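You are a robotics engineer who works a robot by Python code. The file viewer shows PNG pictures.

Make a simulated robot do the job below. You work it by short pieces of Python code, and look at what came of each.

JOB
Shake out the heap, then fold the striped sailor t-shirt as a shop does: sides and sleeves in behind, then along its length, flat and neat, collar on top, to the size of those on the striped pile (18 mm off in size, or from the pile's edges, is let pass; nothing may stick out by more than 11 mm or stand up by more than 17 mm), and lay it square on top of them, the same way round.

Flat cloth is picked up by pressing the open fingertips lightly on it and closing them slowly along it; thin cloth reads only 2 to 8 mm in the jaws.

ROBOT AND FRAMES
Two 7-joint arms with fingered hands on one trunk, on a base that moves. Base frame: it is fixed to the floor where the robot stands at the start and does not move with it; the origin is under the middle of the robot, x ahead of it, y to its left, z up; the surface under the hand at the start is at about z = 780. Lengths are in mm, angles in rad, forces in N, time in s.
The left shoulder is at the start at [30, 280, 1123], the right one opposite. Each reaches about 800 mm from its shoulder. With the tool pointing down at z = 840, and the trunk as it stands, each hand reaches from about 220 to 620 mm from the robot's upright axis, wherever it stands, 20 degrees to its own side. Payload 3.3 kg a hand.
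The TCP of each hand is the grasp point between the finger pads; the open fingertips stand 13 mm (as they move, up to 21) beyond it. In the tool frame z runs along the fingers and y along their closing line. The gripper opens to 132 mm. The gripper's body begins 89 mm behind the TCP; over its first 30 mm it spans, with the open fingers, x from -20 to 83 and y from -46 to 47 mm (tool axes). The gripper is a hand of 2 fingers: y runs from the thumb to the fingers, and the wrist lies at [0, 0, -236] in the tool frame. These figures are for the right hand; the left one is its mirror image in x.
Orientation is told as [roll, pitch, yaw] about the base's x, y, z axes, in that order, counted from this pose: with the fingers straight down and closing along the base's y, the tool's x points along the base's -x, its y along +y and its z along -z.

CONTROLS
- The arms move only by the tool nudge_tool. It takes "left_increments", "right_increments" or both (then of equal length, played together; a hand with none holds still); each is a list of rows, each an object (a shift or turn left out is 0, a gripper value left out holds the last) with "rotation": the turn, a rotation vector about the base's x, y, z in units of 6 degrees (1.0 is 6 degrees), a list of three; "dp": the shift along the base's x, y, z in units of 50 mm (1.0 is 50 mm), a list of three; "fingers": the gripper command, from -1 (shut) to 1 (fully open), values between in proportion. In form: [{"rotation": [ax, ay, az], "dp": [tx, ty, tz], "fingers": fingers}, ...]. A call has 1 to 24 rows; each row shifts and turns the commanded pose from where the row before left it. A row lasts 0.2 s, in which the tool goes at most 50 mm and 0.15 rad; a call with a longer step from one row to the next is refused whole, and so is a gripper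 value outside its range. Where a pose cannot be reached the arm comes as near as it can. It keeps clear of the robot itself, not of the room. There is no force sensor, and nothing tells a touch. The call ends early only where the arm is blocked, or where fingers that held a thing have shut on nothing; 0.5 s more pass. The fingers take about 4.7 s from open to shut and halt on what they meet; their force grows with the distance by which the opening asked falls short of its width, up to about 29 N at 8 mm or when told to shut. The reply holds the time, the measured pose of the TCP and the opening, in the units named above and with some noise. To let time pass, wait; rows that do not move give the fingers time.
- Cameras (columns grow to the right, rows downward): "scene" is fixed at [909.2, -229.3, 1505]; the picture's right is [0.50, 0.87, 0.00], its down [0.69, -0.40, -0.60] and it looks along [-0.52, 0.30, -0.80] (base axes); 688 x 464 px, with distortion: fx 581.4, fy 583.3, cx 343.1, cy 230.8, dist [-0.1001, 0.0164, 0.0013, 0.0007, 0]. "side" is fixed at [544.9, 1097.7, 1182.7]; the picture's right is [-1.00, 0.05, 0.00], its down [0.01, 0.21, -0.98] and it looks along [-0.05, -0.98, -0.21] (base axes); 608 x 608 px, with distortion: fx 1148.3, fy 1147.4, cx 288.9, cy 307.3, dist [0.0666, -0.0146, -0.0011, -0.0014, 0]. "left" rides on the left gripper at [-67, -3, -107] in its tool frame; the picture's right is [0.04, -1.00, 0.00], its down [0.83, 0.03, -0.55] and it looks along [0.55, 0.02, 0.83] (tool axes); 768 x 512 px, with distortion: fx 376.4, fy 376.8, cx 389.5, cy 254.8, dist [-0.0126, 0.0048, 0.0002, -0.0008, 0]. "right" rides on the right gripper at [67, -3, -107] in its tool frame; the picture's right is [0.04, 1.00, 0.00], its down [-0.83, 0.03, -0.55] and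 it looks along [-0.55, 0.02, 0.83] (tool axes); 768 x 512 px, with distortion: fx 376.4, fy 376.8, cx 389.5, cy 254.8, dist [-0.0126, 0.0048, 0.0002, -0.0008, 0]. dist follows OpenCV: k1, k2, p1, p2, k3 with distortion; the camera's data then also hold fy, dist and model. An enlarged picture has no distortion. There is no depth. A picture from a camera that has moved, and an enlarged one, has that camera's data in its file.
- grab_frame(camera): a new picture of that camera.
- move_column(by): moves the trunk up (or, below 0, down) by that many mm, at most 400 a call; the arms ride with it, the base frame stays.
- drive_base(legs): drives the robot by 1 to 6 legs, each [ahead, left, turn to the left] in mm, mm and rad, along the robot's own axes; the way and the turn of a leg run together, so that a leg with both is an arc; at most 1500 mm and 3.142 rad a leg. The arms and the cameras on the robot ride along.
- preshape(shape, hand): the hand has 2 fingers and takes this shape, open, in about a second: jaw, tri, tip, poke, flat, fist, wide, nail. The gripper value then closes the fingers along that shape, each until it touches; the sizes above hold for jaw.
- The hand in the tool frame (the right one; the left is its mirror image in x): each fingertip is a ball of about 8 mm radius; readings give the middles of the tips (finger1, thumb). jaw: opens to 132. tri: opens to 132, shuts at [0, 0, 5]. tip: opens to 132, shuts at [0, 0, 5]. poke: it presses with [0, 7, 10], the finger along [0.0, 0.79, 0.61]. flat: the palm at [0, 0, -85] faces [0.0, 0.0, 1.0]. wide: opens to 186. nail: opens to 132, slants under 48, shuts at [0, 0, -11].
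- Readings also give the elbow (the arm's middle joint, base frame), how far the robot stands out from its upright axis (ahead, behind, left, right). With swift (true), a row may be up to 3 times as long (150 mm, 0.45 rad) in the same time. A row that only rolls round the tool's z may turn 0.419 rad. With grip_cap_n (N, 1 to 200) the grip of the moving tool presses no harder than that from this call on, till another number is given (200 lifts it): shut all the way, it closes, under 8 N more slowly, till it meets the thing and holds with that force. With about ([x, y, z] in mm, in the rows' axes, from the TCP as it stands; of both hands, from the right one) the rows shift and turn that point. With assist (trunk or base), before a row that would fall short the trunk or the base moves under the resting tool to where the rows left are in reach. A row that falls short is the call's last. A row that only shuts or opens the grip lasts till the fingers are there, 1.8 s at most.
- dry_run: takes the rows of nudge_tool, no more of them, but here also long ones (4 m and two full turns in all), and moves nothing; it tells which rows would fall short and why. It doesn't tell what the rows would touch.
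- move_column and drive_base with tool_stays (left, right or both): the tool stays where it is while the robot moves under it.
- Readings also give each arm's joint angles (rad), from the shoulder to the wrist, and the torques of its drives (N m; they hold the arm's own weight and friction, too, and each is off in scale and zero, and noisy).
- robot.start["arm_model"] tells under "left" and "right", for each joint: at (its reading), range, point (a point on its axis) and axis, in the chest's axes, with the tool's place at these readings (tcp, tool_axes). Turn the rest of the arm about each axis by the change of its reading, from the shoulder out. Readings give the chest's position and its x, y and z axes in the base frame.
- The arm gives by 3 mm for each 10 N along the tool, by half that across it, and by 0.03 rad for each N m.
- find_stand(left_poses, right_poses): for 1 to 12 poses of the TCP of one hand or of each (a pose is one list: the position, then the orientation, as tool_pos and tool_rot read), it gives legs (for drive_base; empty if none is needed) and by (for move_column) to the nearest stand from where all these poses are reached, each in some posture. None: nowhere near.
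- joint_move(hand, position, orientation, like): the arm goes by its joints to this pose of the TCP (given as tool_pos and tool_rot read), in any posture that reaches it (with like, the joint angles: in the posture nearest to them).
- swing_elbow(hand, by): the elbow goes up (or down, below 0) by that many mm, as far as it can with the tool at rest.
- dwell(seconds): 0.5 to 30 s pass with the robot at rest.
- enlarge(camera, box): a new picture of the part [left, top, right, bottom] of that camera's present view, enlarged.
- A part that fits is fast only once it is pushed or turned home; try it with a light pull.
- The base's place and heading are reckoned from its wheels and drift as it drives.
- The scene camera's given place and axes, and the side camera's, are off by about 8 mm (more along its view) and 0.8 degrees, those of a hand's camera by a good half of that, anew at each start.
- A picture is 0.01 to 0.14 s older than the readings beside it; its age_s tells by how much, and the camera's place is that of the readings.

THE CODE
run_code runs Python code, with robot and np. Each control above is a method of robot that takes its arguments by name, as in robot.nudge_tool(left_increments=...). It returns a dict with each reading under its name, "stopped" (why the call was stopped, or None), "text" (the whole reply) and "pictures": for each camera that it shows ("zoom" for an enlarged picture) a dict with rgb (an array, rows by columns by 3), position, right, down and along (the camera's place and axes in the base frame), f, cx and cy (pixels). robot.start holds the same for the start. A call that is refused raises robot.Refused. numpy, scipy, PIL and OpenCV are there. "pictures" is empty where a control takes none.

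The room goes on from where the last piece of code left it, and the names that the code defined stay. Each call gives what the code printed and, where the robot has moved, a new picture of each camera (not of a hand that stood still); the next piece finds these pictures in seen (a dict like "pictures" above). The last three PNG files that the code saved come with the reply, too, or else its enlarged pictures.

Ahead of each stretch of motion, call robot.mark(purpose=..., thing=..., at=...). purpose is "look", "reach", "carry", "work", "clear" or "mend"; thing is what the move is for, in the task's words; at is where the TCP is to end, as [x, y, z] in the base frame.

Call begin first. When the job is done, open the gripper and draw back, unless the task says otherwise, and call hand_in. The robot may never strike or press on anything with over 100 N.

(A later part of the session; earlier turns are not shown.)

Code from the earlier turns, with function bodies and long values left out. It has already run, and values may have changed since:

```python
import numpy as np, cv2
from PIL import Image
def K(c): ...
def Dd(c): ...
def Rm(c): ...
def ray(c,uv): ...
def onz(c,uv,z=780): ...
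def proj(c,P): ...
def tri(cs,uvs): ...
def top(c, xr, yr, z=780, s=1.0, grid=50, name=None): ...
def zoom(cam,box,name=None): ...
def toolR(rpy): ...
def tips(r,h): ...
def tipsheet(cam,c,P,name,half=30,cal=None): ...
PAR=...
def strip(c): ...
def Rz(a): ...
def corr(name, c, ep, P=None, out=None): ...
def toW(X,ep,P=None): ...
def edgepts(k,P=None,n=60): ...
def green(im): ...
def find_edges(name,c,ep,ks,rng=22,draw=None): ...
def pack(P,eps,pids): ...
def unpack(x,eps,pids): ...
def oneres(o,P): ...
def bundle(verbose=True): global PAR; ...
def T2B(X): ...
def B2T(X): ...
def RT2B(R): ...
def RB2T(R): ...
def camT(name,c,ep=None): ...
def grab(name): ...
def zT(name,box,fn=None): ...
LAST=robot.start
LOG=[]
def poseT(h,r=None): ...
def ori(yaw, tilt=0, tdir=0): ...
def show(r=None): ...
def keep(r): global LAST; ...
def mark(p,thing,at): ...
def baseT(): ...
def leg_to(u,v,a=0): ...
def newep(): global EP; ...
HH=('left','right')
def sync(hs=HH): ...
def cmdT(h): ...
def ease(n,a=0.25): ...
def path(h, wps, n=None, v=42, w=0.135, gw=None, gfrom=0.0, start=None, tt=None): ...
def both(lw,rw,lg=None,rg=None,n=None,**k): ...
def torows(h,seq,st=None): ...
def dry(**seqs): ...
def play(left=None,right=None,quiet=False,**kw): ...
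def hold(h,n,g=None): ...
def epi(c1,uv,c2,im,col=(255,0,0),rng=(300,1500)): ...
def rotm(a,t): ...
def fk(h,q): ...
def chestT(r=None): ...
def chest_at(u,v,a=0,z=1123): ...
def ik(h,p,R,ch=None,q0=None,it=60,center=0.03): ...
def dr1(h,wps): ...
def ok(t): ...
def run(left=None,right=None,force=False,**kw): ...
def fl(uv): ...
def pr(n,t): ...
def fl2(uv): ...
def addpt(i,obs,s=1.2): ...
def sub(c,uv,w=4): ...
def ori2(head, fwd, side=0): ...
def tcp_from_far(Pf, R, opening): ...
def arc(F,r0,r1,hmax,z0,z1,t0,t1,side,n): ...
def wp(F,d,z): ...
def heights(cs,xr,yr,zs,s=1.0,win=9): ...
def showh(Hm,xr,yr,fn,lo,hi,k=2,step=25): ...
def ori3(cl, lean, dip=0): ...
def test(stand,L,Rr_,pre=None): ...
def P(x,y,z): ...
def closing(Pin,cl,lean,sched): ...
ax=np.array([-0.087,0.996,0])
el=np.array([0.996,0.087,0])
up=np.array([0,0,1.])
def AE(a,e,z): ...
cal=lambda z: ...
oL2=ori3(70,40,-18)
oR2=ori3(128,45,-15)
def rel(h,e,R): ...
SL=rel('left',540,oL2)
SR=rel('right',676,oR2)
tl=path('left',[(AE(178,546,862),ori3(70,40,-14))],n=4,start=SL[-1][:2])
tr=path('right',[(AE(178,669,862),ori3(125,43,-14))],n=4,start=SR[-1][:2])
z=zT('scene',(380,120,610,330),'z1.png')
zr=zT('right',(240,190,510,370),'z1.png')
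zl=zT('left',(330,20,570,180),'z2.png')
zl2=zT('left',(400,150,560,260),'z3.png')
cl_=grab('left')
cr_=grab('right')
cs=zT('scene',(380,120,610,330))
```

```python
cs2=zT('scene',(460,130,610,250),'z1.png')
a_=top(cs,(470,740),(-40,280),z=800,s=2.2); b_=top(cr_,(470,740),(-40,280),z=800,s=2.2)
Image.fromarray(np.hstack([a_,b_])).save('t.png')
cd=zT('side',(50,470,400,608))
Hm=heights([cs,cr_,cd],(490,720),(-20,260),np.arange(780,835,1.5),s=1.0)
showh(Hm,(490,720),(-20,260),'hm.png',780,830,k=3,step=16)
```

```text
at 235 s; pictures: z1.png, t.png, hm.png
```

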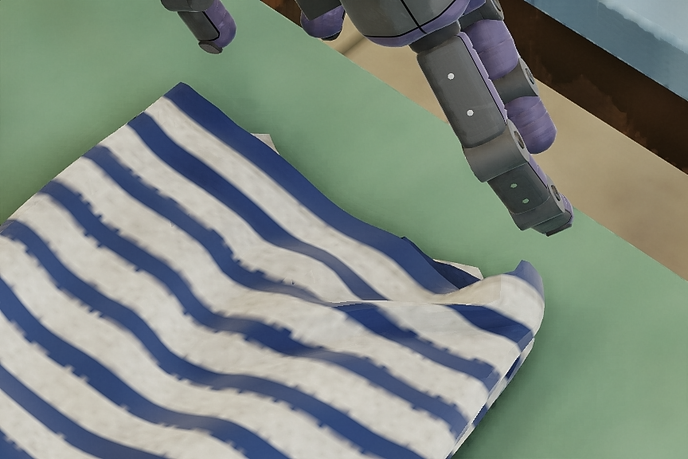

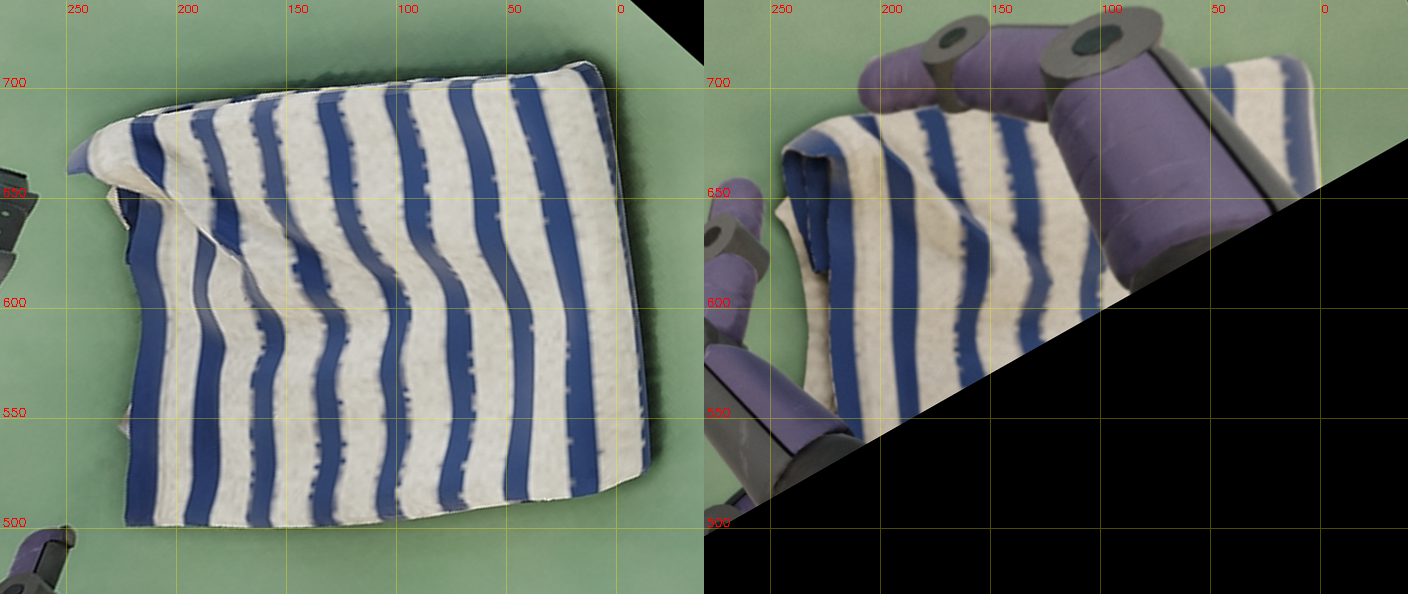

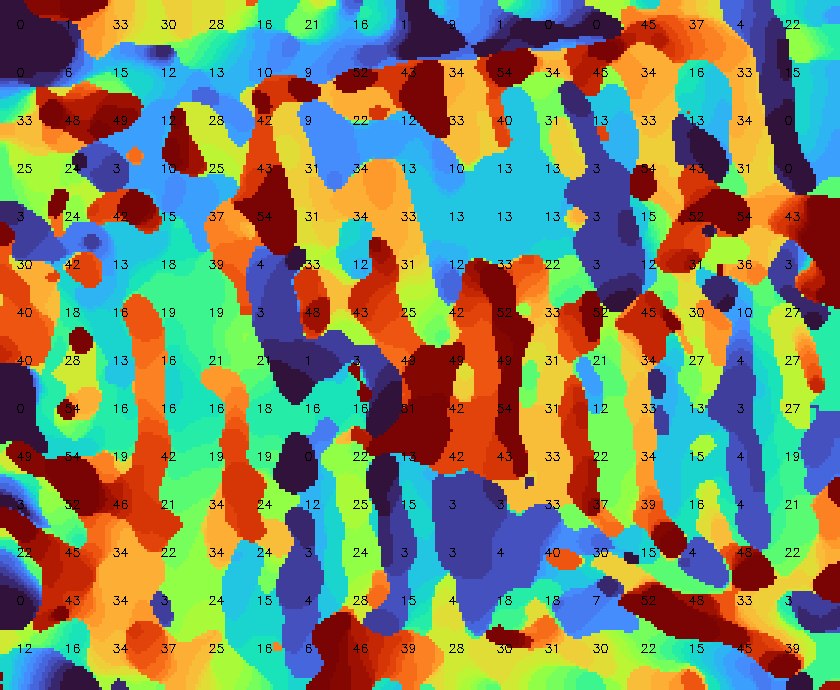

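```python
def pa(n,t):
    X=t[0] if isinstance(t,tuple) else t
    print('%-22s'%n,X.round(1),'a %.1f e %.1f'%(X@ax,X@el),np.round(t[1],1) if isinstance(t,tuple) else '')
pa('far hem tip',tri([cs2,zr],[(524,261),(381,85)]))
pa('far flap inner end',tri([cs2,zr,zl2],[(402,237),(242,388),(372,182)]))
pa('far collar',tri([cs2,zr,zl2],[(479,267),(259,195),(532,262)]))
pa('near collar',tri([cs2,zl],[(269,134),(479,214)]))
pa('near hem corner',tri([cs2,zl],[(183,82),(185,180)]))
pa('near hem corner b',tri([cs2,zl],[(183,82),(200,135)]))
pa('far blue/white ridge',tri([cs2,zr],[(500,276),(484,200)]))
pa('far outer edge',tri([cs2,zr],[(433,259),(278,407)]))
for uv in[(226,104),(260,130),(325,250),(326,330)]:
    for zz in(790,796): pa('near flap edge %s'%(uv,),onz(zl,[uv],zz)[0])
for uv in[(200,260),(270,342),(365,452),(412,510)]:
    for zz in(798,806): pa('outer edge %s'%(uv,),onz(zl,[uv],zz)[0])
pa('near shoulder',onz(zl,[(258,72)],786)[0])
cd=zT('side',(60,520,260,608),'z1.png'); cd2=zT('side',(250,520,400,608),'z2.png')
```

```text
far hem tip            [666.7 241.8 810.2] a 182.9 e 685.1 [3.2 3.2]
far flap inner end     [616.7 229.4 789.2] a 174.8 e 634.2 [1.9 0.8 1.6]
far collar             [646.9 247.  783.8] a 189.7 e 665.8 [0.5 0.6 0.9]
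near collar            [539.  242.1 782. ] a 194.3 e 557.9 [1.3 1.3]
near hem corner        [504.1 217.9 805.2] a 173.2 e 521.1 [0.7 0.7]
near hem corner b      [502.2 220.4 801.9] a 175.8 e 519.3 [1.4 1.4]
far blue/white ridge   [663.6 218.8 817. ] a 160.2 e 679.9 [0.5 0.5]
far outer edge         [626.1 224.7 794.1] a 169.3 e 643.1 [8.6 8.6]
near flap edge (226, 104) [507.9 217.4 790. ] a 172.4 e 524.7 
near flap edge (226, 104) [502.5 220.8 796. ] a 176.2 e 519.7 
near flap edge (260, 130) [512.2 220.3 790. ] a 174.9 e 529.3 
near flap edge (260, 130) [506.6 223.5 796. ] a 178.5 e 524.1 
near flap edge (325, 250) [533.  222.7 790. ] a 175.5 e 550.3 
near flap edge (325, 250) [526.4 225.8 796. ] a 179.1 e 543.9 
near flap edge (326, 330) [549.4 218.3 790. ] a 169.7 e 566.2 
near flap edge (326, 330) [541.8 221.6 796. ] a 173.6 e 559.0 
outer edge (200, 260)  [524.  209.7 798. ] a 163.2 e 540.2 
outer edge (200, 260)  [515.1 215.1 806. ] a 169.4 e 531.8 
outer edge (270, 342)  [541.3 213.9 798. ] a 165.9 e 557.7 
outer edge (270, 342)  [531.  218.9 806. ] a 171.9 e 547.9 
outer edge (365, 452)  [569.5 220.9 798. ] a 170.5 e 586.4 
outer edge (365, 452)  [557.  225.5 806. ] a 176.1 e 574.4 
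outer edge (412, 510)  [587.5 224.9 798. ] a 172.9 e 604.7 
outer edge (412, 510)  [573.6 229.1 806. ] a 178.3 e 591.3 
near shoulder          [507.6 220.7 786. ] a 175.6 e 524.8
at 235 s; pictures: z1.png, z2.png
```

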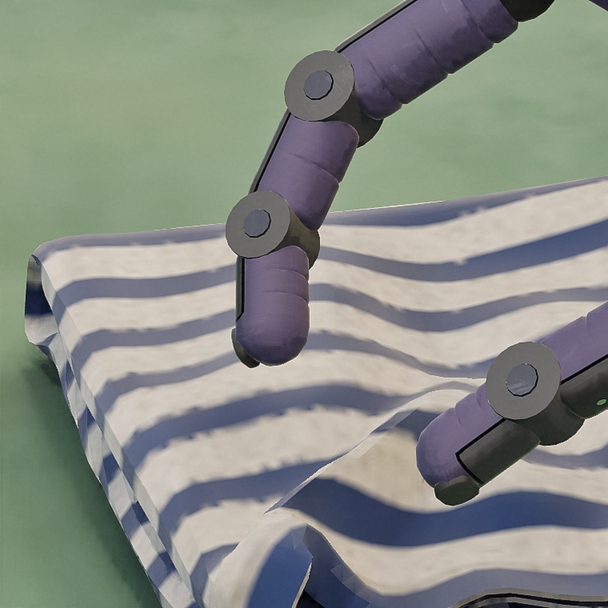

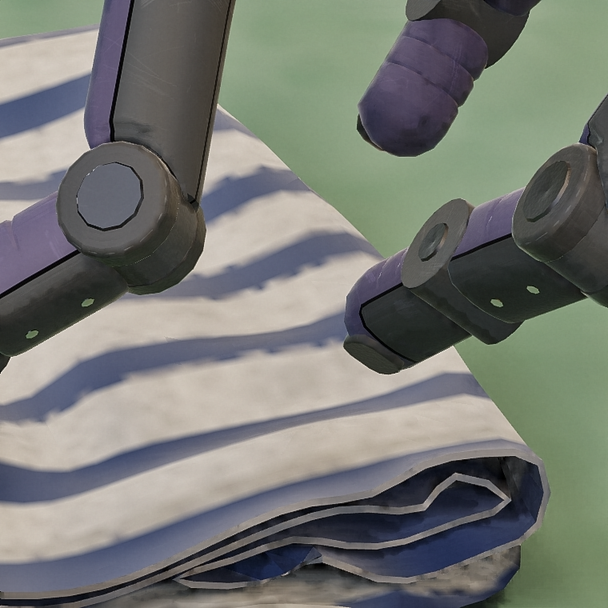

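```python
def oFN(f,n):
    f=np.array(f,float);f/=np.linalg.norm(f);n=np.array(n,float);n-=f*(n@f);n/=np.linalg.norm(n);y=-n
    return np.column_stack([np.cross(y,f),y,f])
def fn(R): return R[:,2].round(2),(-R[:,1]).round(2)
print(fn(ori3(70,40,-14)),fn(ori3(125,43,-14)),fn(ori3(60,30,0)),fn(ori3(130,45,0)))
b=baseT();print(b)
def rt(L,R_):  # robot-frame poses
    o=np.array([b[0],b[1],0])
    return test(b[:2],[(np.array(p)+o,R) for p,R in L],[(np.array(p)+o,R) for p,R in R_])
hL=ori3(66,36,0);hR=ori3(126,44,0)
FL=oFN((0.74,-0.15,-0.65),(0.6,0.35,0.65));FR=oFN((0.5,0.66,-0.56),(0,0.62,0.78));print(fn(FL),fn(FR))
for x0 in(420,450):
  for y0 in(60,100,130):
    print('hang',x0,y0,rt([((x0,y0,1075),hL)],[((x0+124,y0+4,1075),hR)])[:260])
  for y1 in(40,0,-50,-90):
    print('final',x0,y1,rt([((x0,80,1060),hL),((x0+5,y1,858),FL)],[((x0+124,84,1060),hR),((x0+129,y1+4,858),FR)])[:330])
```

```text
(array([ 0.54, -0.39, -0.74]), array([ 0.33,  0.91, -0.24])) (array([ 0.66,  0.25, -0.71]), array([-0.56,  0.79, -0.24])) (array([ 0.43, -0.25, -0.87]), array([0.5 , 0.87, 0.  ])) (array([ 0.54,  0.45, -0.71]), array([-0.64,  0.77,  0.  ]))
[8.97355055e+01 1.77286183e+02 1.20448799e-02]
(array([ 0.74, -0.15, -0.65]), array([0.66, 0.36, 0.66])) (array([ 0.5 ,  0.66, -0.56]), array([0.01, 0.64, 0.77]))
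hang 420 60 every row is in reach
hang 420 100 every row is in reach
hang 420 130 right hand would fall short: row 1 (row 1: the arm would meet the robot's body; short by 45.0 mm and 0.052 rad; the last pose is in reach with the trunk moved by 100.0 mm; with assist the robot looks for a place from which the row
final 420 40 every row is in reach
final 420 0 left hand would fall short: row 2 (row 2: the arm would meet the robot's body; short by 11.0 mm and 0.052 rad; another posture of the arm reaches the last pose; with assist the robot looks for a place from which the rows are in re
final 420 -50 left hand would fall short: row 2 (row 2: the arm would meet the robot's body; short by 57.0 mm and 0.227 rad; another posture of the arm reaches the last pose; with assist the robot looks for a place from which the rows are in re
final 420 -90 left hand would fall short: row 2 (row 2: the arm would meet the robot's body; short by 94.0 mm and 0.332 rad; another posture of the arm reaches the last pose; with assist the robot looks for a place from which the rows are in re
hang 450 60 every row is in reach
hang 450 100 right hand would fall short: row 1 (row 1: the arm would meet the robot's body; short by 19.0 mm and 0.017 rad; the last pose is in reach with the trunk moved by 50.0 mm; with assist the robot looks for a place from which the rows
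hang 450 130 right hand would fall short: row 1 (row 1: the arm would meet the robot's body; short by 68.0 mm and 0.07 rad; no clear posture reaches the last pose from here; it does with the base 100.0 mm ahead and 0.0 to the left; it does wit
final 450 40 every row is in reach
final 450 0 every row is in reach
final 450 -50 left hand would fall short: row 2 (row 2: the arm would meet the robot's body; short by 44.0 mm and 0.175 rad; another posture of the arm reaches the last pose; with assist the robot looks for a place from which the rows are in re
final 450 -90 left hand would fall short: row 2 (row 2: the arm would meet the robot's body; short by 76.0 mm and 0.279 rad; another posture of the arm reaches the last pose; with assist the robot looks for a place from which the rows are in re
at 235 s; pictures: scene, side
```

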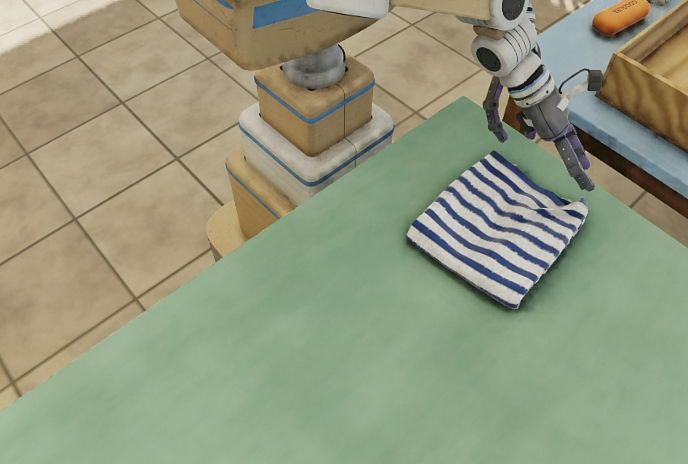

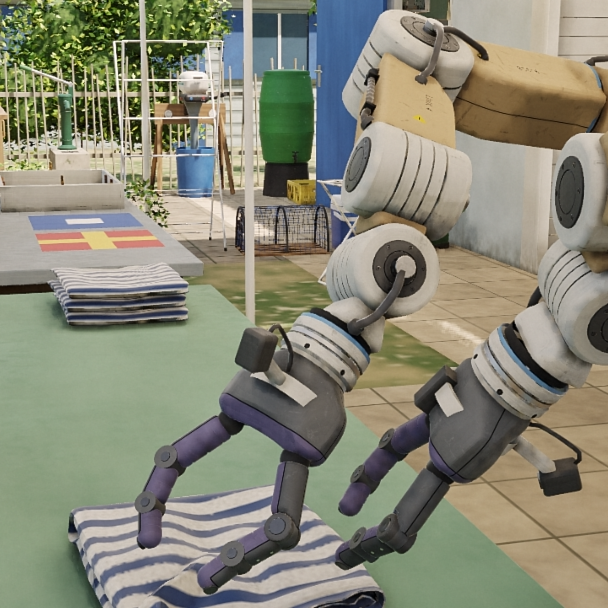

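```python
def tcp_f1(Pf,R,o): return np.array(Pf,float)-R[:,1]*(o/2+8)-R[:,2]*5
def close1(Pf,cl,lean,dz,os_,cap=30):
    out=[]
    for o in os_:
        d=-min(cap,np.degrees(np.arcsin(min(1,dz/(o+16))))); R=ori3(cl,lean,d); out.append((tcp_f1(Pf,R,o),R,(o if o>=12 else 0)))
    return out
OS=[40,34.5,29,23.5,18,12.5,7,3,2,2]
PL=AE(146,536,798);PR=AE(146,682,798)
for cll,leanl,clr,leanr in[(82,36,108,44),(82,36,114,46),(78,38,120,46)]:
    KL=close1(PL,cll,leanl,12,OS);KR=close1(PR,clr,leanr,12,OS)
    print(cll,clr,dry(left=KL,right=KR)[:400])
```

```text
82 108 right hand would fall short: row 6, 7, 8, 9, 10 (row 6: the arm would meet the robot's body; short by 3.0 mm and 0.07 rad; no clear posture reaches the last pose from here; it does with the base 100.0 mm ahead and 0.0 to the left; it does with the tool turned by [0.122, 0.175, 0.157] rad about the base axes; with assist the robot looks for a place from which the rows are in reach)
left fingertips 
82 114 right hand would fall short: row 7, 8, 9, 10 (row 7: the arm would meet the robot's body; short by 4.0 mm and 0.122 rad; the last pose is in reach with the trunk moved by -150.0 mm; with assist the robot looks for a place from which the rows are in reach)
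left fingertips at the last pose, as now bent (base frame): [[468.0, 286.0, 808.0], [464.0, 334.0, 780.0]]
right fingertips at the last pose, as
78 120 every row is in reach
left fingertips at the last pose, as now bent (base frame): [[467.0, 286.0, 808.0], [466.0, 334.0, 780.0]]
right fingertips at the last pose, as now bent (base frame): [[617.0, 335.0, 808.0], [584.0, 371.0, 779.0]]
at 235 s; pictures: scene, side
```

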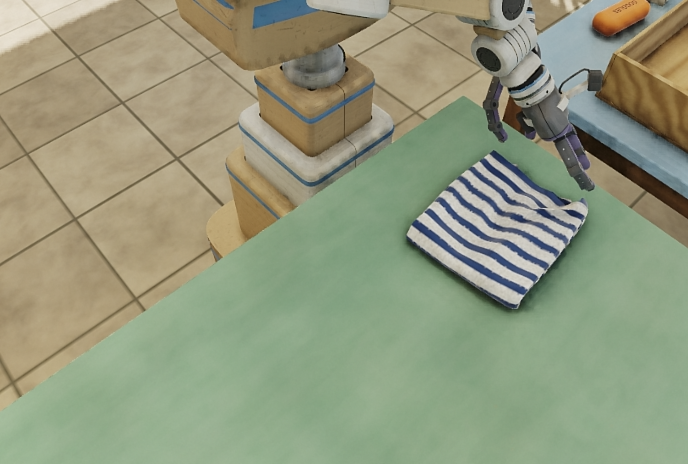

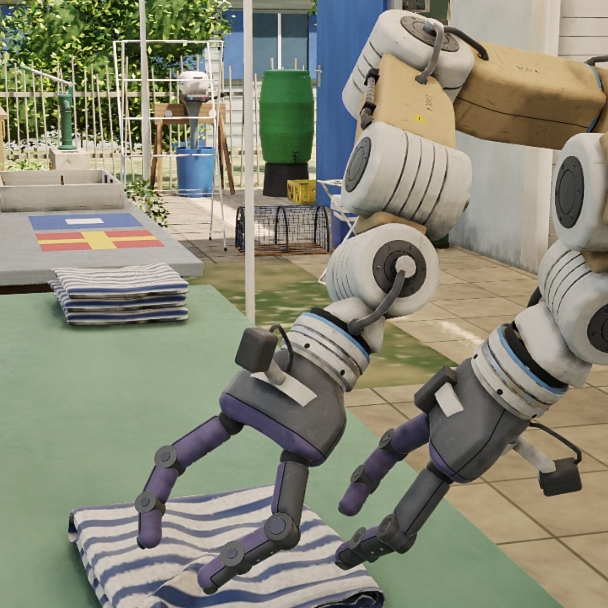

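```python
def close1(Pf,cls,lean,dz,os_,cap=27):
    out=[]
    for o in os_:
        cl=np.interp(o,[12,40],cls[::-1]); d=-min(cap,np.degrees(np.arcsin(min(1,dz/(o+16))))); R=ori3(cl,lean,d); out.append((tcp_f1(Pf,R,o),R,(o if o>=12 else 0)))
    return out
KL=close1(PL,(82,80),36,12,OS);KR=close1(PR,(110,121),44,12,OS)
print(dry(left=KL,right=KR)[:300])
for K in(KL,KR):
    for (p,R,g),o in zip(K,OS):
        th=p-R[:,1]*(o/2+8)+R[:,2]*5; print(o,'thumb a %.1f e %.1f z %.1f'%(th@ax,th@el,th[2]))
RL0=KL[0][1];RR0=KR[0][1]
wl=[(tcp_f1(AE(148,535,835),RL0,40),RL0),(tcp_f1(AE(146,536,815),RL0,40),RL0),(tcp_f1(AE(146,536,809),RL0,40),RL0),(tcp_f1(AE(146,536,804),RL0,40),RL0),(KL[0][0],RL0)]
wr=[(tcp_f1(AE(152,650,835),RR0,40),RR0),(tcp_f1(AE(152,651,811),RR0,40),RR0),(tcp_f1(AE(149,667,808),RR0,40),RR0),(tcp_f1(AE(146,681,805),RR0,40),RR0),(KR[0][0],RR0)]
tt=[0,.28,.5,.68,.86,1]
A=dict(left=path('left',wl,n=13,tt=tt),right=path('right',wr,n=13,tt=tt))
print(dry(**A)[:300])
if ok(dry(left=KL,right=KR)):
    mark('reach','striped sailor t-shirt: shoulder ends of the folded package',(KL[0][0]+KR[0][0])/2)
    r=run(**A)
    for h in HH: print(h,[('a %.1f e %.1f z %.1f'%(t@ax,t@el,t[2])) for t in [B2T(t) for t in tips(LAST,h)]])
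    zT('left',(260,130,530,310),'z1.png'); zT('right',(250,130,550,330),'z2.png'); zT('scene',(460,130,610,250),'z3.png')
```

```text
every row is in reach
left fingertips at the last pose, as now bent (base frame): [[468.0, 285.0, 807.0], [465.0, 335.0, 781.0]]
right fingertips at the last pose, as now bent (base frame): [[617.0, 335.0, 807.0], [582.0, 371.0, 781.0]]
40 thumb a 199.2 e 548.1 z 786.0
34.5 thumb a 193.7 e 547.1 z 786.0
29 thumb a 188.1 e 546.1 z 786.0
23.5 thumb a 182.4 e 545.0 z 786.0
18 thumb a 176.7 e 543.8 z 786.0
12.5 thumb a 170.9 e 542.4 z 786.0
7 thumb a 165.7 e 541.1 z 787.6
3 thumb a 162.3 e 540.2 z 789.4
2 thumb a 161.4 e 539.9 z 789.8
2 thumb a 161.4 e 539.9 z 789.8
40 thumb a 198.8 e 667.6 z 786.0
34.5 thumb a 192.8 e 667.2 z 786.0
29 thumb a 186.9 e 667.4 z 786.0
23.5 thumb a 180.9 e 667.9 z 786.0
18 thumb a 175.1 e 669.0 z 786.0
12.5 thumb a 169.2 e 670.5 z 786.0
7 thumb a 164.4 e 672.7 z 787.6
3 thumb a 161.2 e 674.3 z 789.4
2 thumb a 160.4 e 674.7 z 789.8
2 thumb a 160.4 e 674.7 z 789.8
right hand would fall short: row 4, 5 (row 4: the arm would meet the robot's body; short by 6.0 mm and 0.052 rad; the last pose is in reach with the trunk moved by -50.0 mm; with assist the robot looks for a place from which the rows are in reach)
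left fingertips at the last pose, as now bent (base 
NOT RUN: right hand would fall short: row 4, 5 (row 4: the arm would meet the robot's body; short by 6.0 mm and 0.052 rad; the last pose is in reach with the trunk moved by -50.0 mm; with assist the robot looks for a place from which the rows are in reach)
left fingertips at the last pose, as now bent (base frame): [[467.0, 302.0, 798.0], [462.0, 357.0, 786.0]]
right fingertips at the last pose, as now bent (base frame): [[606.0, 347.0, 798.0], [575.0, 394.0, 786.0]]
left ['a 152.1 e 536.6 z 864.6', 'a 201.9 e 560.0 z 851.5']
right ['a 157.6 e 684.3 z 865.4', 'a 205.4 e 657.8 z 851.7']
at 235 s; pictures: scene, side, z1.png, z2.png, z3.png
```

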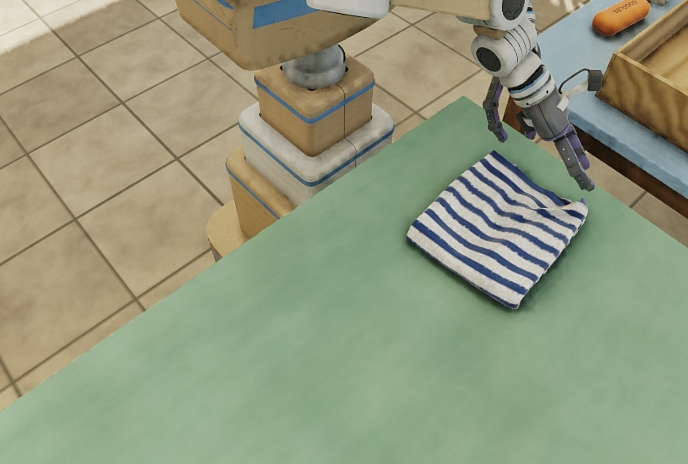

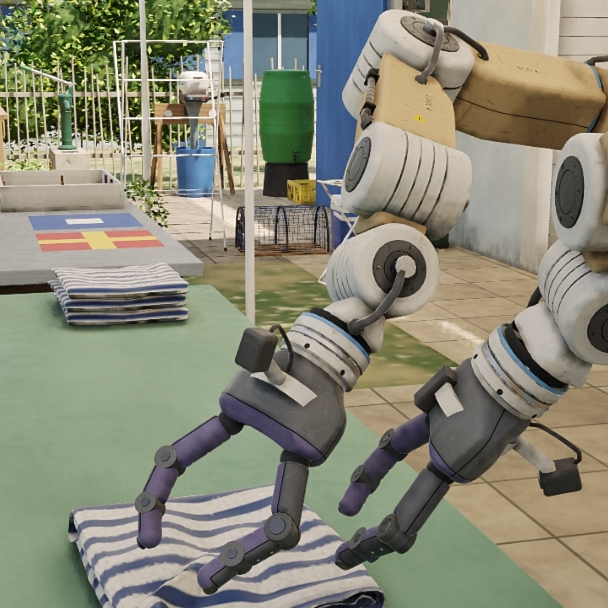

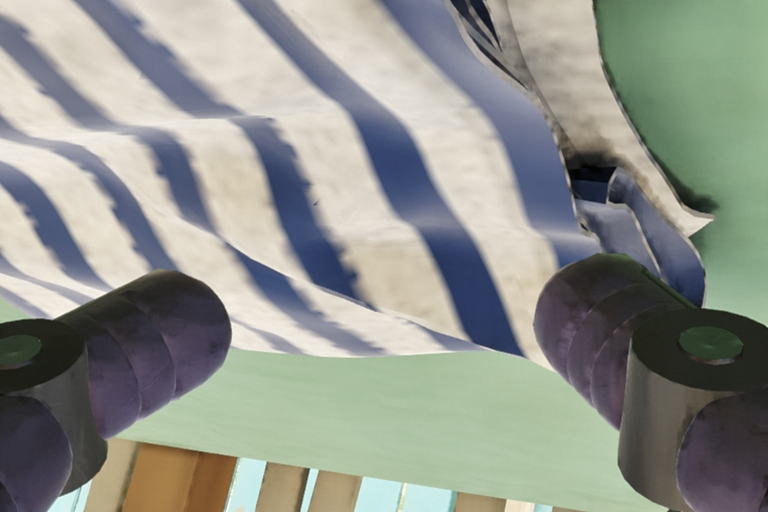

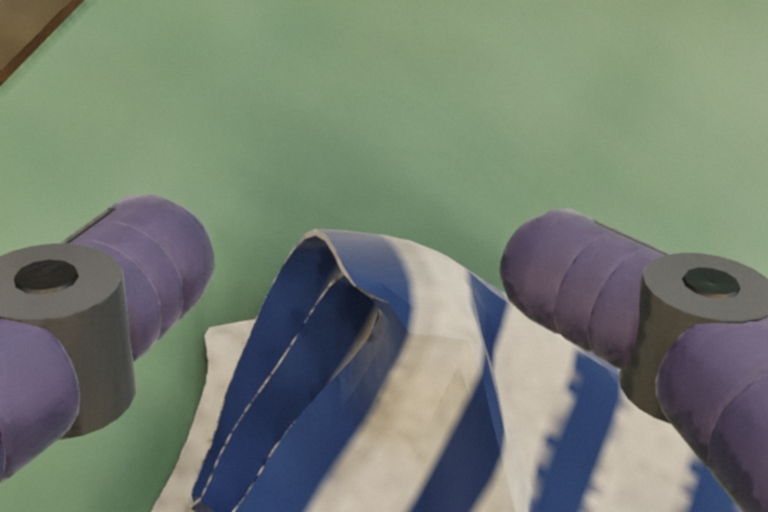

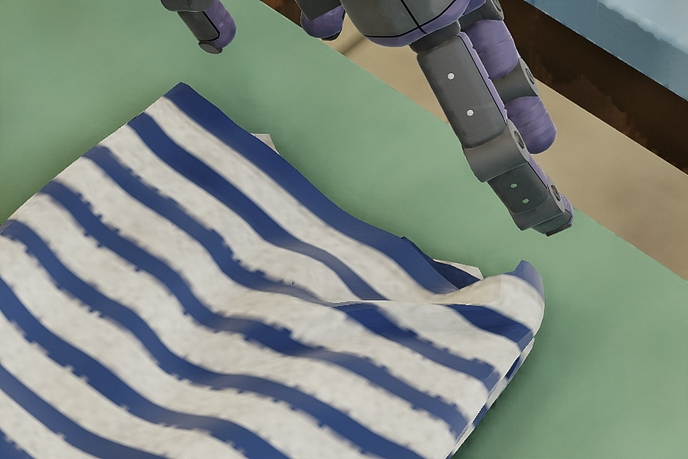

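```python
Ra=ori3(122,44,-12);Rb=ori3(117,44,-12)
wr=[(tcp_f1(AE(152,654,835),Ra,40),Ra),(tcp_f1(AE(152,653,811),Ra,40),Ra),(tcp_f1(AE(149,668,808),Rb,40),Rb),(tcp_f1(AE(146,681,805),RR0,40),RR0),(KR[0][0],RR0)]
A=dict(left=path('left',wl,n=13,tt=tt),right=path('right',wr,n=13,tt=tt))
r=run(**A)
def tp():
    for h in HH: print(h,[('a %.1f e %.1f z %.1f'%(t@ax,t@el,t[2])) for t in [B2T(t) for t in tips(LAST,h)]])
if r is not None:
    tp()
    zT('left',(260,130,530,310),'z1.png'); zT('right',(250,130,550,330),'z2.png'); zT('scene',(460,130,610,250),'z3.png')
```

```text
t 238.4 stopped None base [50.0, 191.0, 0.234] chestT [ 101.  177. 1120.]
  left [522.8 222.8 800. ] rpy [  14.7   35.5 -179.4] w 40.3 [[-0.3, 28.5, 5.6], [0.1, -27.2, 3.2]] q [1.759, 0.115, -2.032, 1.955, -0.949, -0.684, 1.653] elb [ 405.  469. 1147.]
  right [652.7 233.8 798.8] rpy [  16.7   42.9 -148.5] w 38.9 [[-0.5, 27.5, 4.5], [-0.5, -26.5, 4.0]] q [1.456, -0.267, -1.737, 0.951, -0.927, -0.747, -2.525] elb [ 390.    4. 1070.]
  err left [0.6 2.4 4. ]
  err right [-1.   3.9  3.3]
left ['a 147.6 e 536.5 z 801.3', 'a 201.4 e 547.9 z 791.9']
right ['a 150.1 e 680.2 z 801.1', 'a 201.1 e 666.3 z 790.1']
at 238 s; pictures: scene, right, left, side, z1.png, z2.png, z3.png
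```

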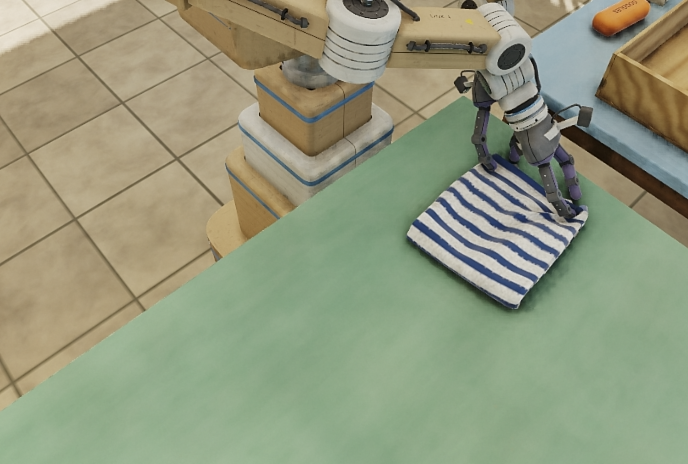

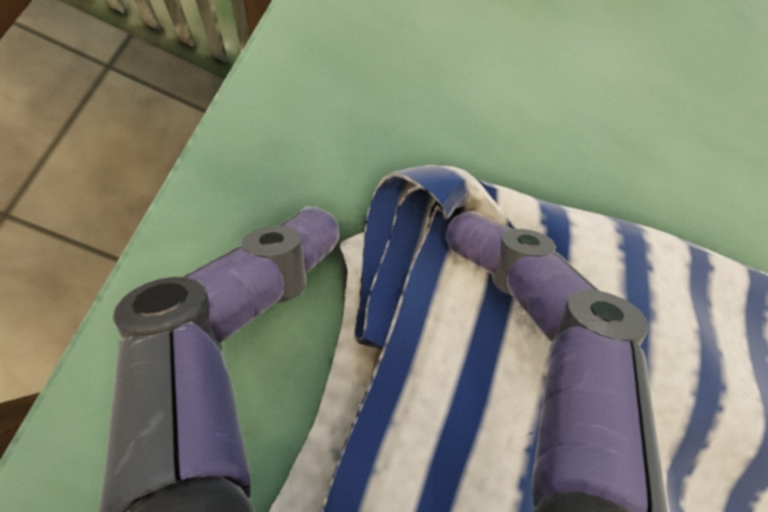

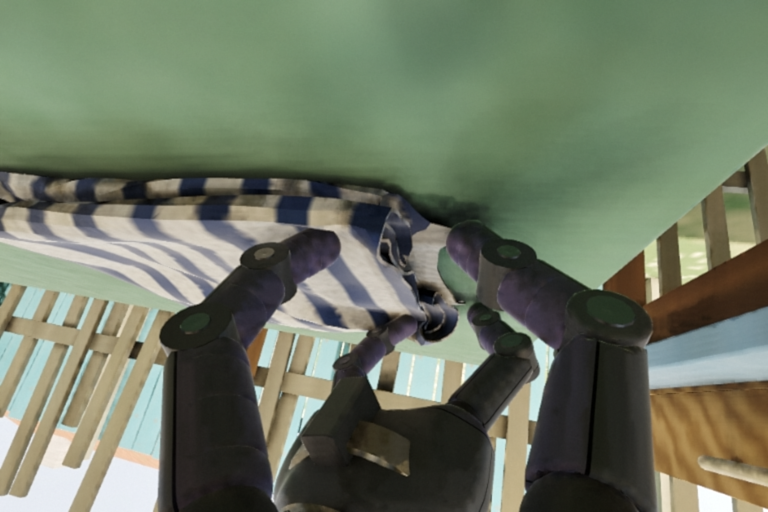

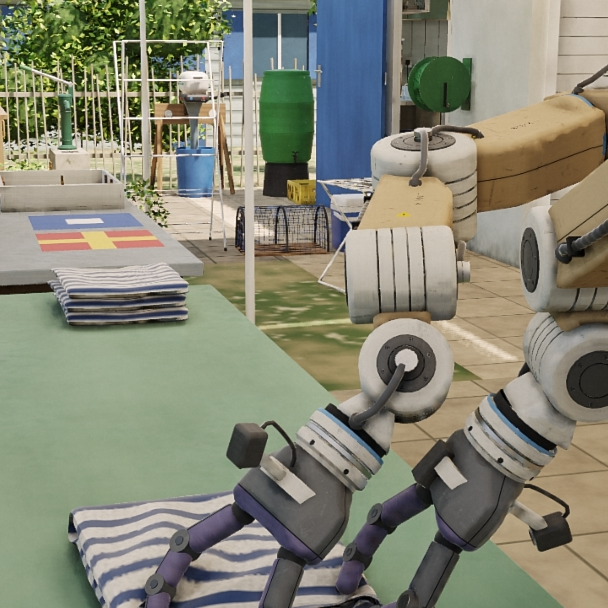

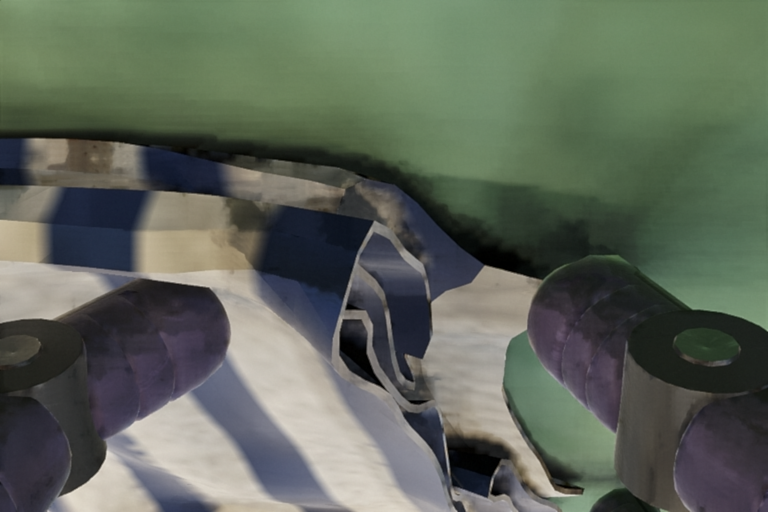

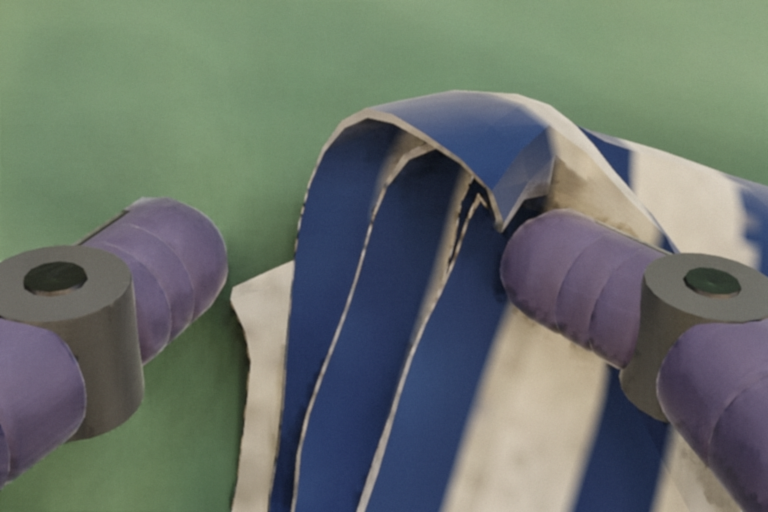

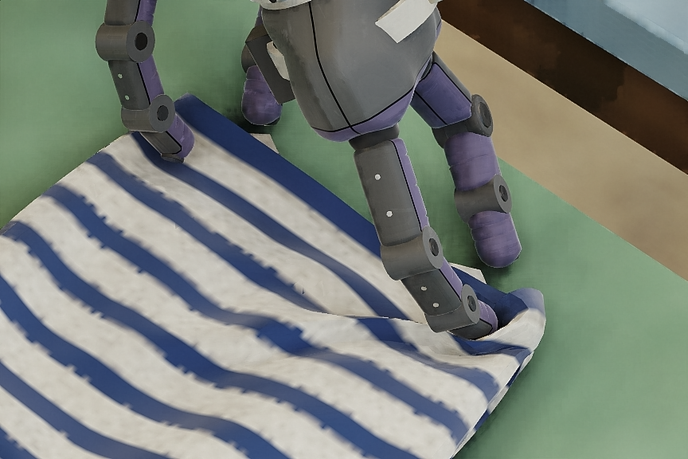

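```python
PL=AE(146,536,796.5);PR=AE(146,682,796.5)
KL=close1(PL,(82,80),36,10,OS,cap=26);KR=close1(PR,(110,121),44,10,OS,cap=26)
r=run(left=KL[1:],right=KR[1:])
if r is not None:
    tp()
    zT('left',(260,130,530,310),'z1.png'); zT('right',(250,130,550,330),'z2.png'); zT('scene',(460,130,610,250),'z3.png')
```

```text
t 240.8 stopped None base [50.0, 191.0, 0.234] chestT [ 103.  178. 1119.]
  left [520.4 204.5 797.6] rpy [  31.1   31.7 -172.4] w 9.6 [[-0.9, 7.3, 1.5], [-0.4, -10.5, 3.7]] q [1.655, 0.325, -2.033, 1.991, -0.548, -0.691, 1.326] elb [ 397.  530. 1116.]
  right [658.  214.1 796.2] rpy [  33.9   38.7 -126.1] w 6.3 [[0.4, 1.6, 1.2], [0.0, -8.4, 3.0]] q [1.508, -0.222, -1.895, 1.087, -0.892, -0.771, -2.662] elb [ 396.   -9. 1078.]
  err left [0.4 2.2 1.4]
  err right [-0.6  2.9  0.4]
left ['a 151.3 e 534.3 z 799.2', 'a 165.6 e 539.9 z 790.1']
right ['a 155.0 e 675.7 z 796.4', 'a 162.9 e 672.9 z 790.6']
at 241 s; pictures: scene, right, left, side, z1.png, z2.png, z3.png
```

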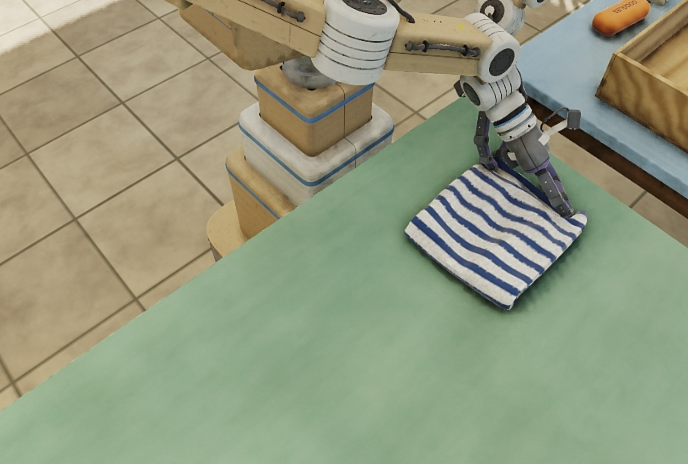

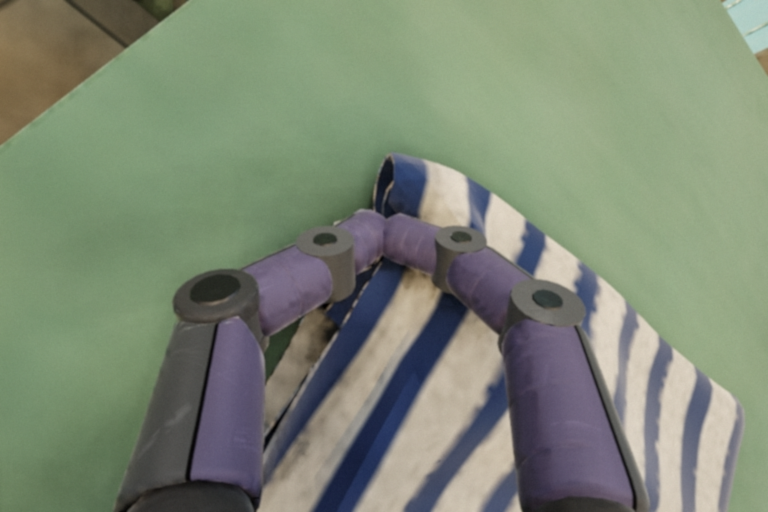

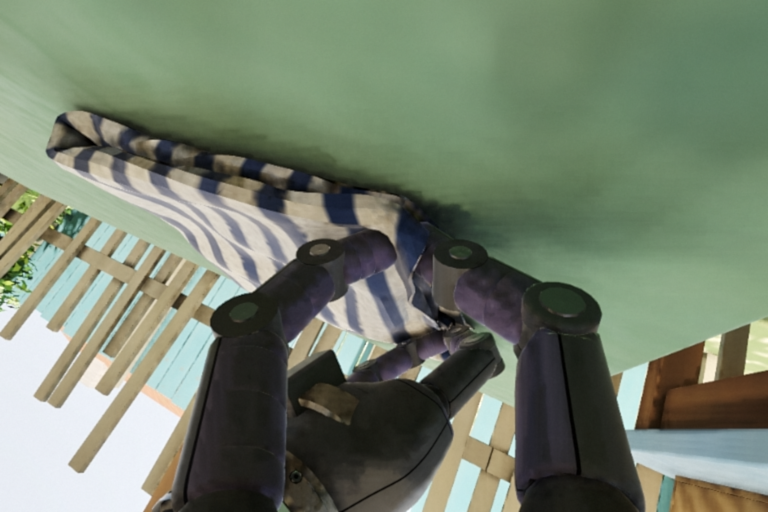

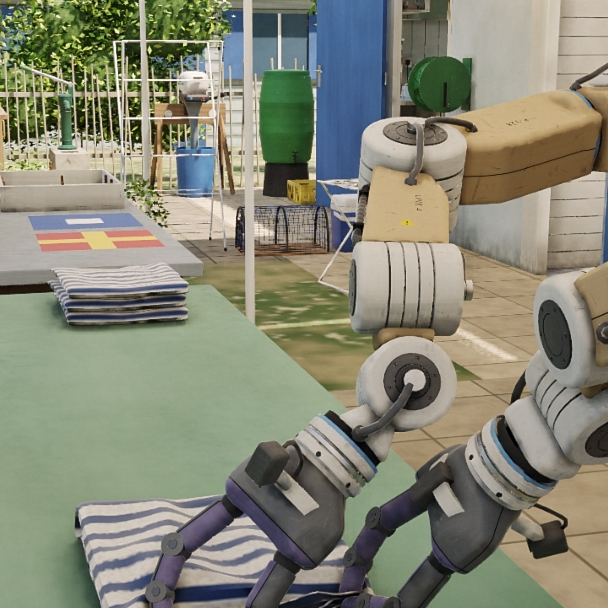

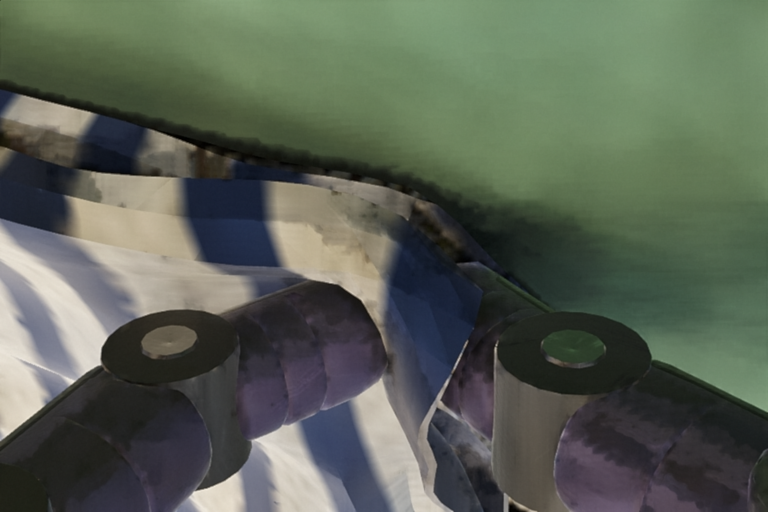

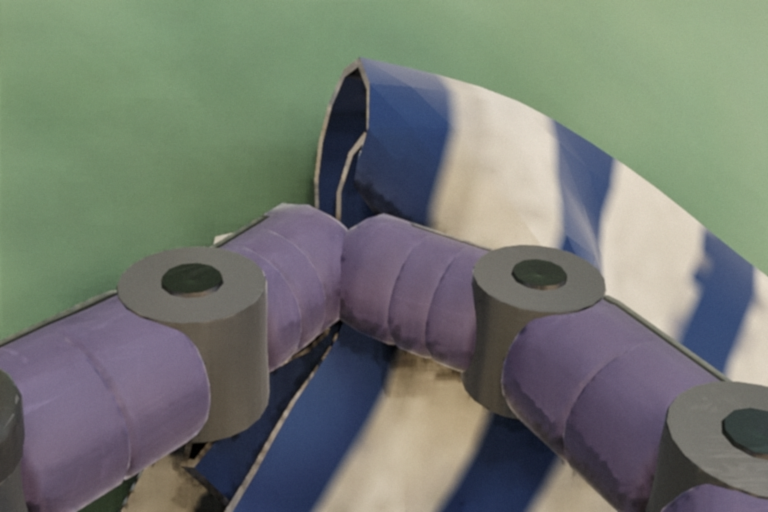

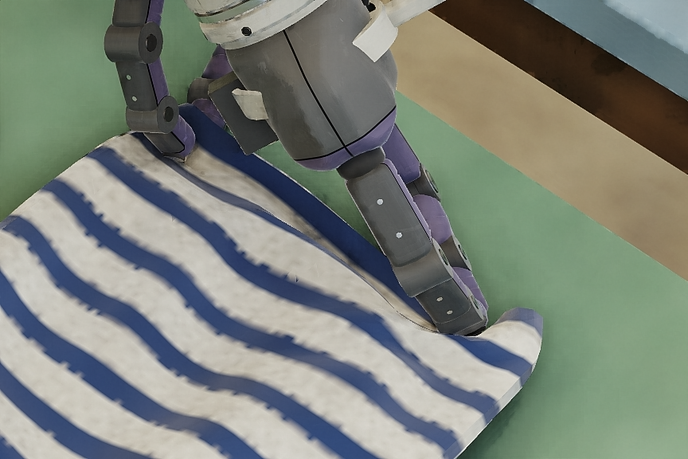

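```python
for r_ in LOG:
    for h in HH:
        try: T_=tips(r_,h)
        except Exception: continue
        if T_[:,2].min()<795:
            R=toolR(r_[h+'_tool_rot']); 
            print(r_.get('time'),h,'z',T_[:,2].round(1),'up in tool',R[2].round(2),'w',r_[h+'_grip_width'],r_[h+'_fingertips'])
z=zT('scene',(380,120,610,330),'z1.png')
top(z,(470,740),(-40,280),z=800,s=2.5,name='t.png');
zT('left',(400,290,530,380),'z2.png');
```

```text
6.7 left z [790.7 790.5] up in tool [-0.    0.01 -1.  ] w 51.1 [[-0.1, 32.9, 5.1], [-0.2, -33.4, 4.9]]
9.7 left z [791.8 793.3] up in tool [-0.  0. -1.] w 11.5 [[0.0, 20.7, 3.1], [-0.8, 3.8, 1.5]]
191.9 left z [765.7 790.2] up in tool [ 0.59 -0.41 -0.7 ] w 41.8 [[0.2, 28.8, 5.4], [0.5, -30.2, 5.0]]
191.9 right z [789.6 790.2] up in tool [-0.14 -0.03 -0.99] w 24.4 [[0.0, 19.7, 4.8], [-0.2, -20.6, 5.6]]
194.3 left z [792.4 790.8] up in tool [ 0.64  0.   -0.77] w 12.2 [[0.0, 4.3, 0.9], [0.3, -11.5, 3.3]]
194.3 right z [795.9 792. ] up in tool [-0.14 -0.01 -0.99] w 8.5 [[-0.1, 2.2, -0.9], [-0.1, -11.0, 3.1]]
213.5 left z [789.5 794.4] up in tool [ 0.64 -0.11 -0.76] w 29.6 [[-0.5, 22.3, 4.9], [-0.6, -24.2, 4.8]]
213.5 right z [790.6 794.5] up in tool [ 0.67 -0.11 -0.74] w 29.6 [[0.7, 22.5, 4.7], [-0.8, -24.3, 4.9]]
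215.5 left z [789.7 793. ] up in tool [ 0.62 -0.26 -0.74] w 8.9 [[0.2, 7.7, 2.3], [0.3, -10.0, 4.2]]
215.5 right z [790.1 793.3] up in tool [ 0.65 -0.26 -0.72] w 8.9 [[-0.3, 5.7, 2.0], [0.6, -10.0, 4.0]]
238.4 left z [801.3 791.9] up in tool [ 0.58  0.21 -0.79] w 40.3 [[-0.3, 28.5, 5.6], [0.1, -27.2, 3.2]]
238.4 right z [801.1 790.1] up in tool [ 0.68  0.21 -0.7 ] w 38.9 [[-0.5, 27.5, 4.5], [-0.5, -26.5, 4.0]]
240.8 left z [799.2 790.1] up in tool [ 0.53  0.44 -0.73] w 9.6 [[-0.9, 7.3, 1.5], [-0.4, -10.5, 3.7]]
240.8 right z [796.4 790.6] up in tool [ 0.63  0.44 -0.65] w 6.3 [[0.4, 1.6, 1.2], [0.0, -8.4, 3.0]]
at 241 s; pictures: z1.png, t.png, z2.png
```

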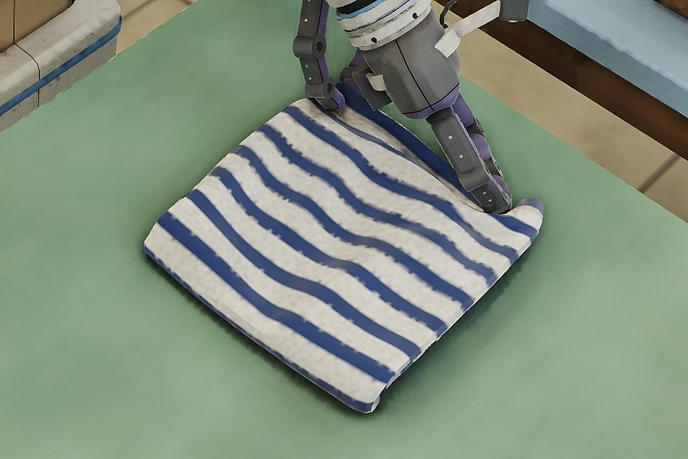

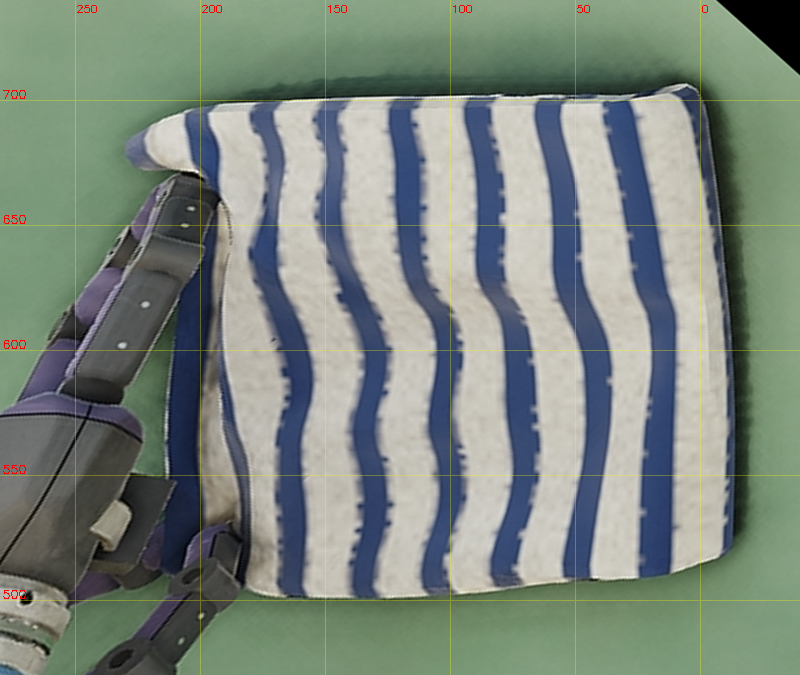

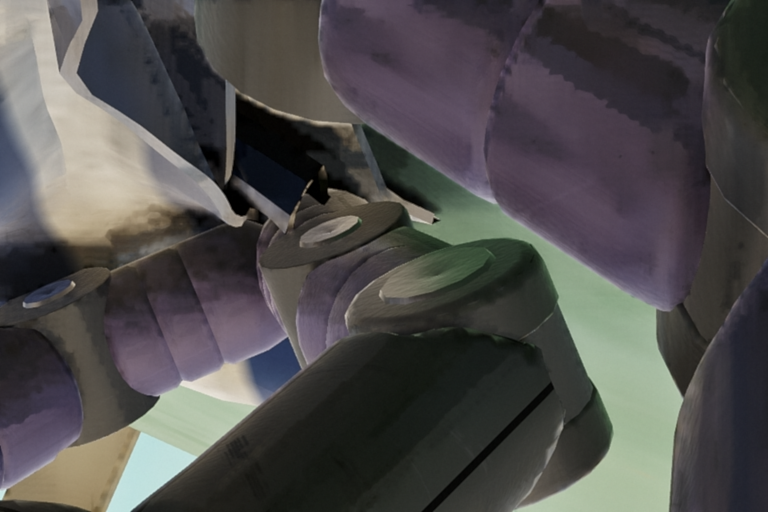

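```python
print(PAR['table'])
cs=grab('scene'); cl_=grab('left'); cr_=grab('right')
for zz in (740,760,780,800):
    print(zz,[onz(cs,[uv],zz)[0].round(0) for uv in[(495,63),(685,160),(600,85),(617,55)]])
z=zT('scene',(440,0,688,200),'z1.png')
print(LAST['text'][:1800])
```

```text
[ 7.78507327e+02  2.23350661e-01  3.62451211e+02  3.12354783e+02
  1.07558589e+03 -1.08268216e+03]
Traceback (most recent call last):
  File "code124", line 4, in <module>
    print(zz,[onz(cs,[uv],zz)[0].round(0) for uv in[(495,63),(685,160),(600,85),(617,55)]])
              ~~~^^^^^^^^^^^^
  File "code2", line 13, in onz
    d=ray(c,uv); p=np.array(c['position'],float)
  File "code2", line 9, in ray
    n=cv2.undistortPoints(uv,K(c),Dd(c)).reshape(-1,2)
                             ~^^^
TypeError: 'list' object is not callable
at 241 s; pictures: none, as the robot has not moved
```

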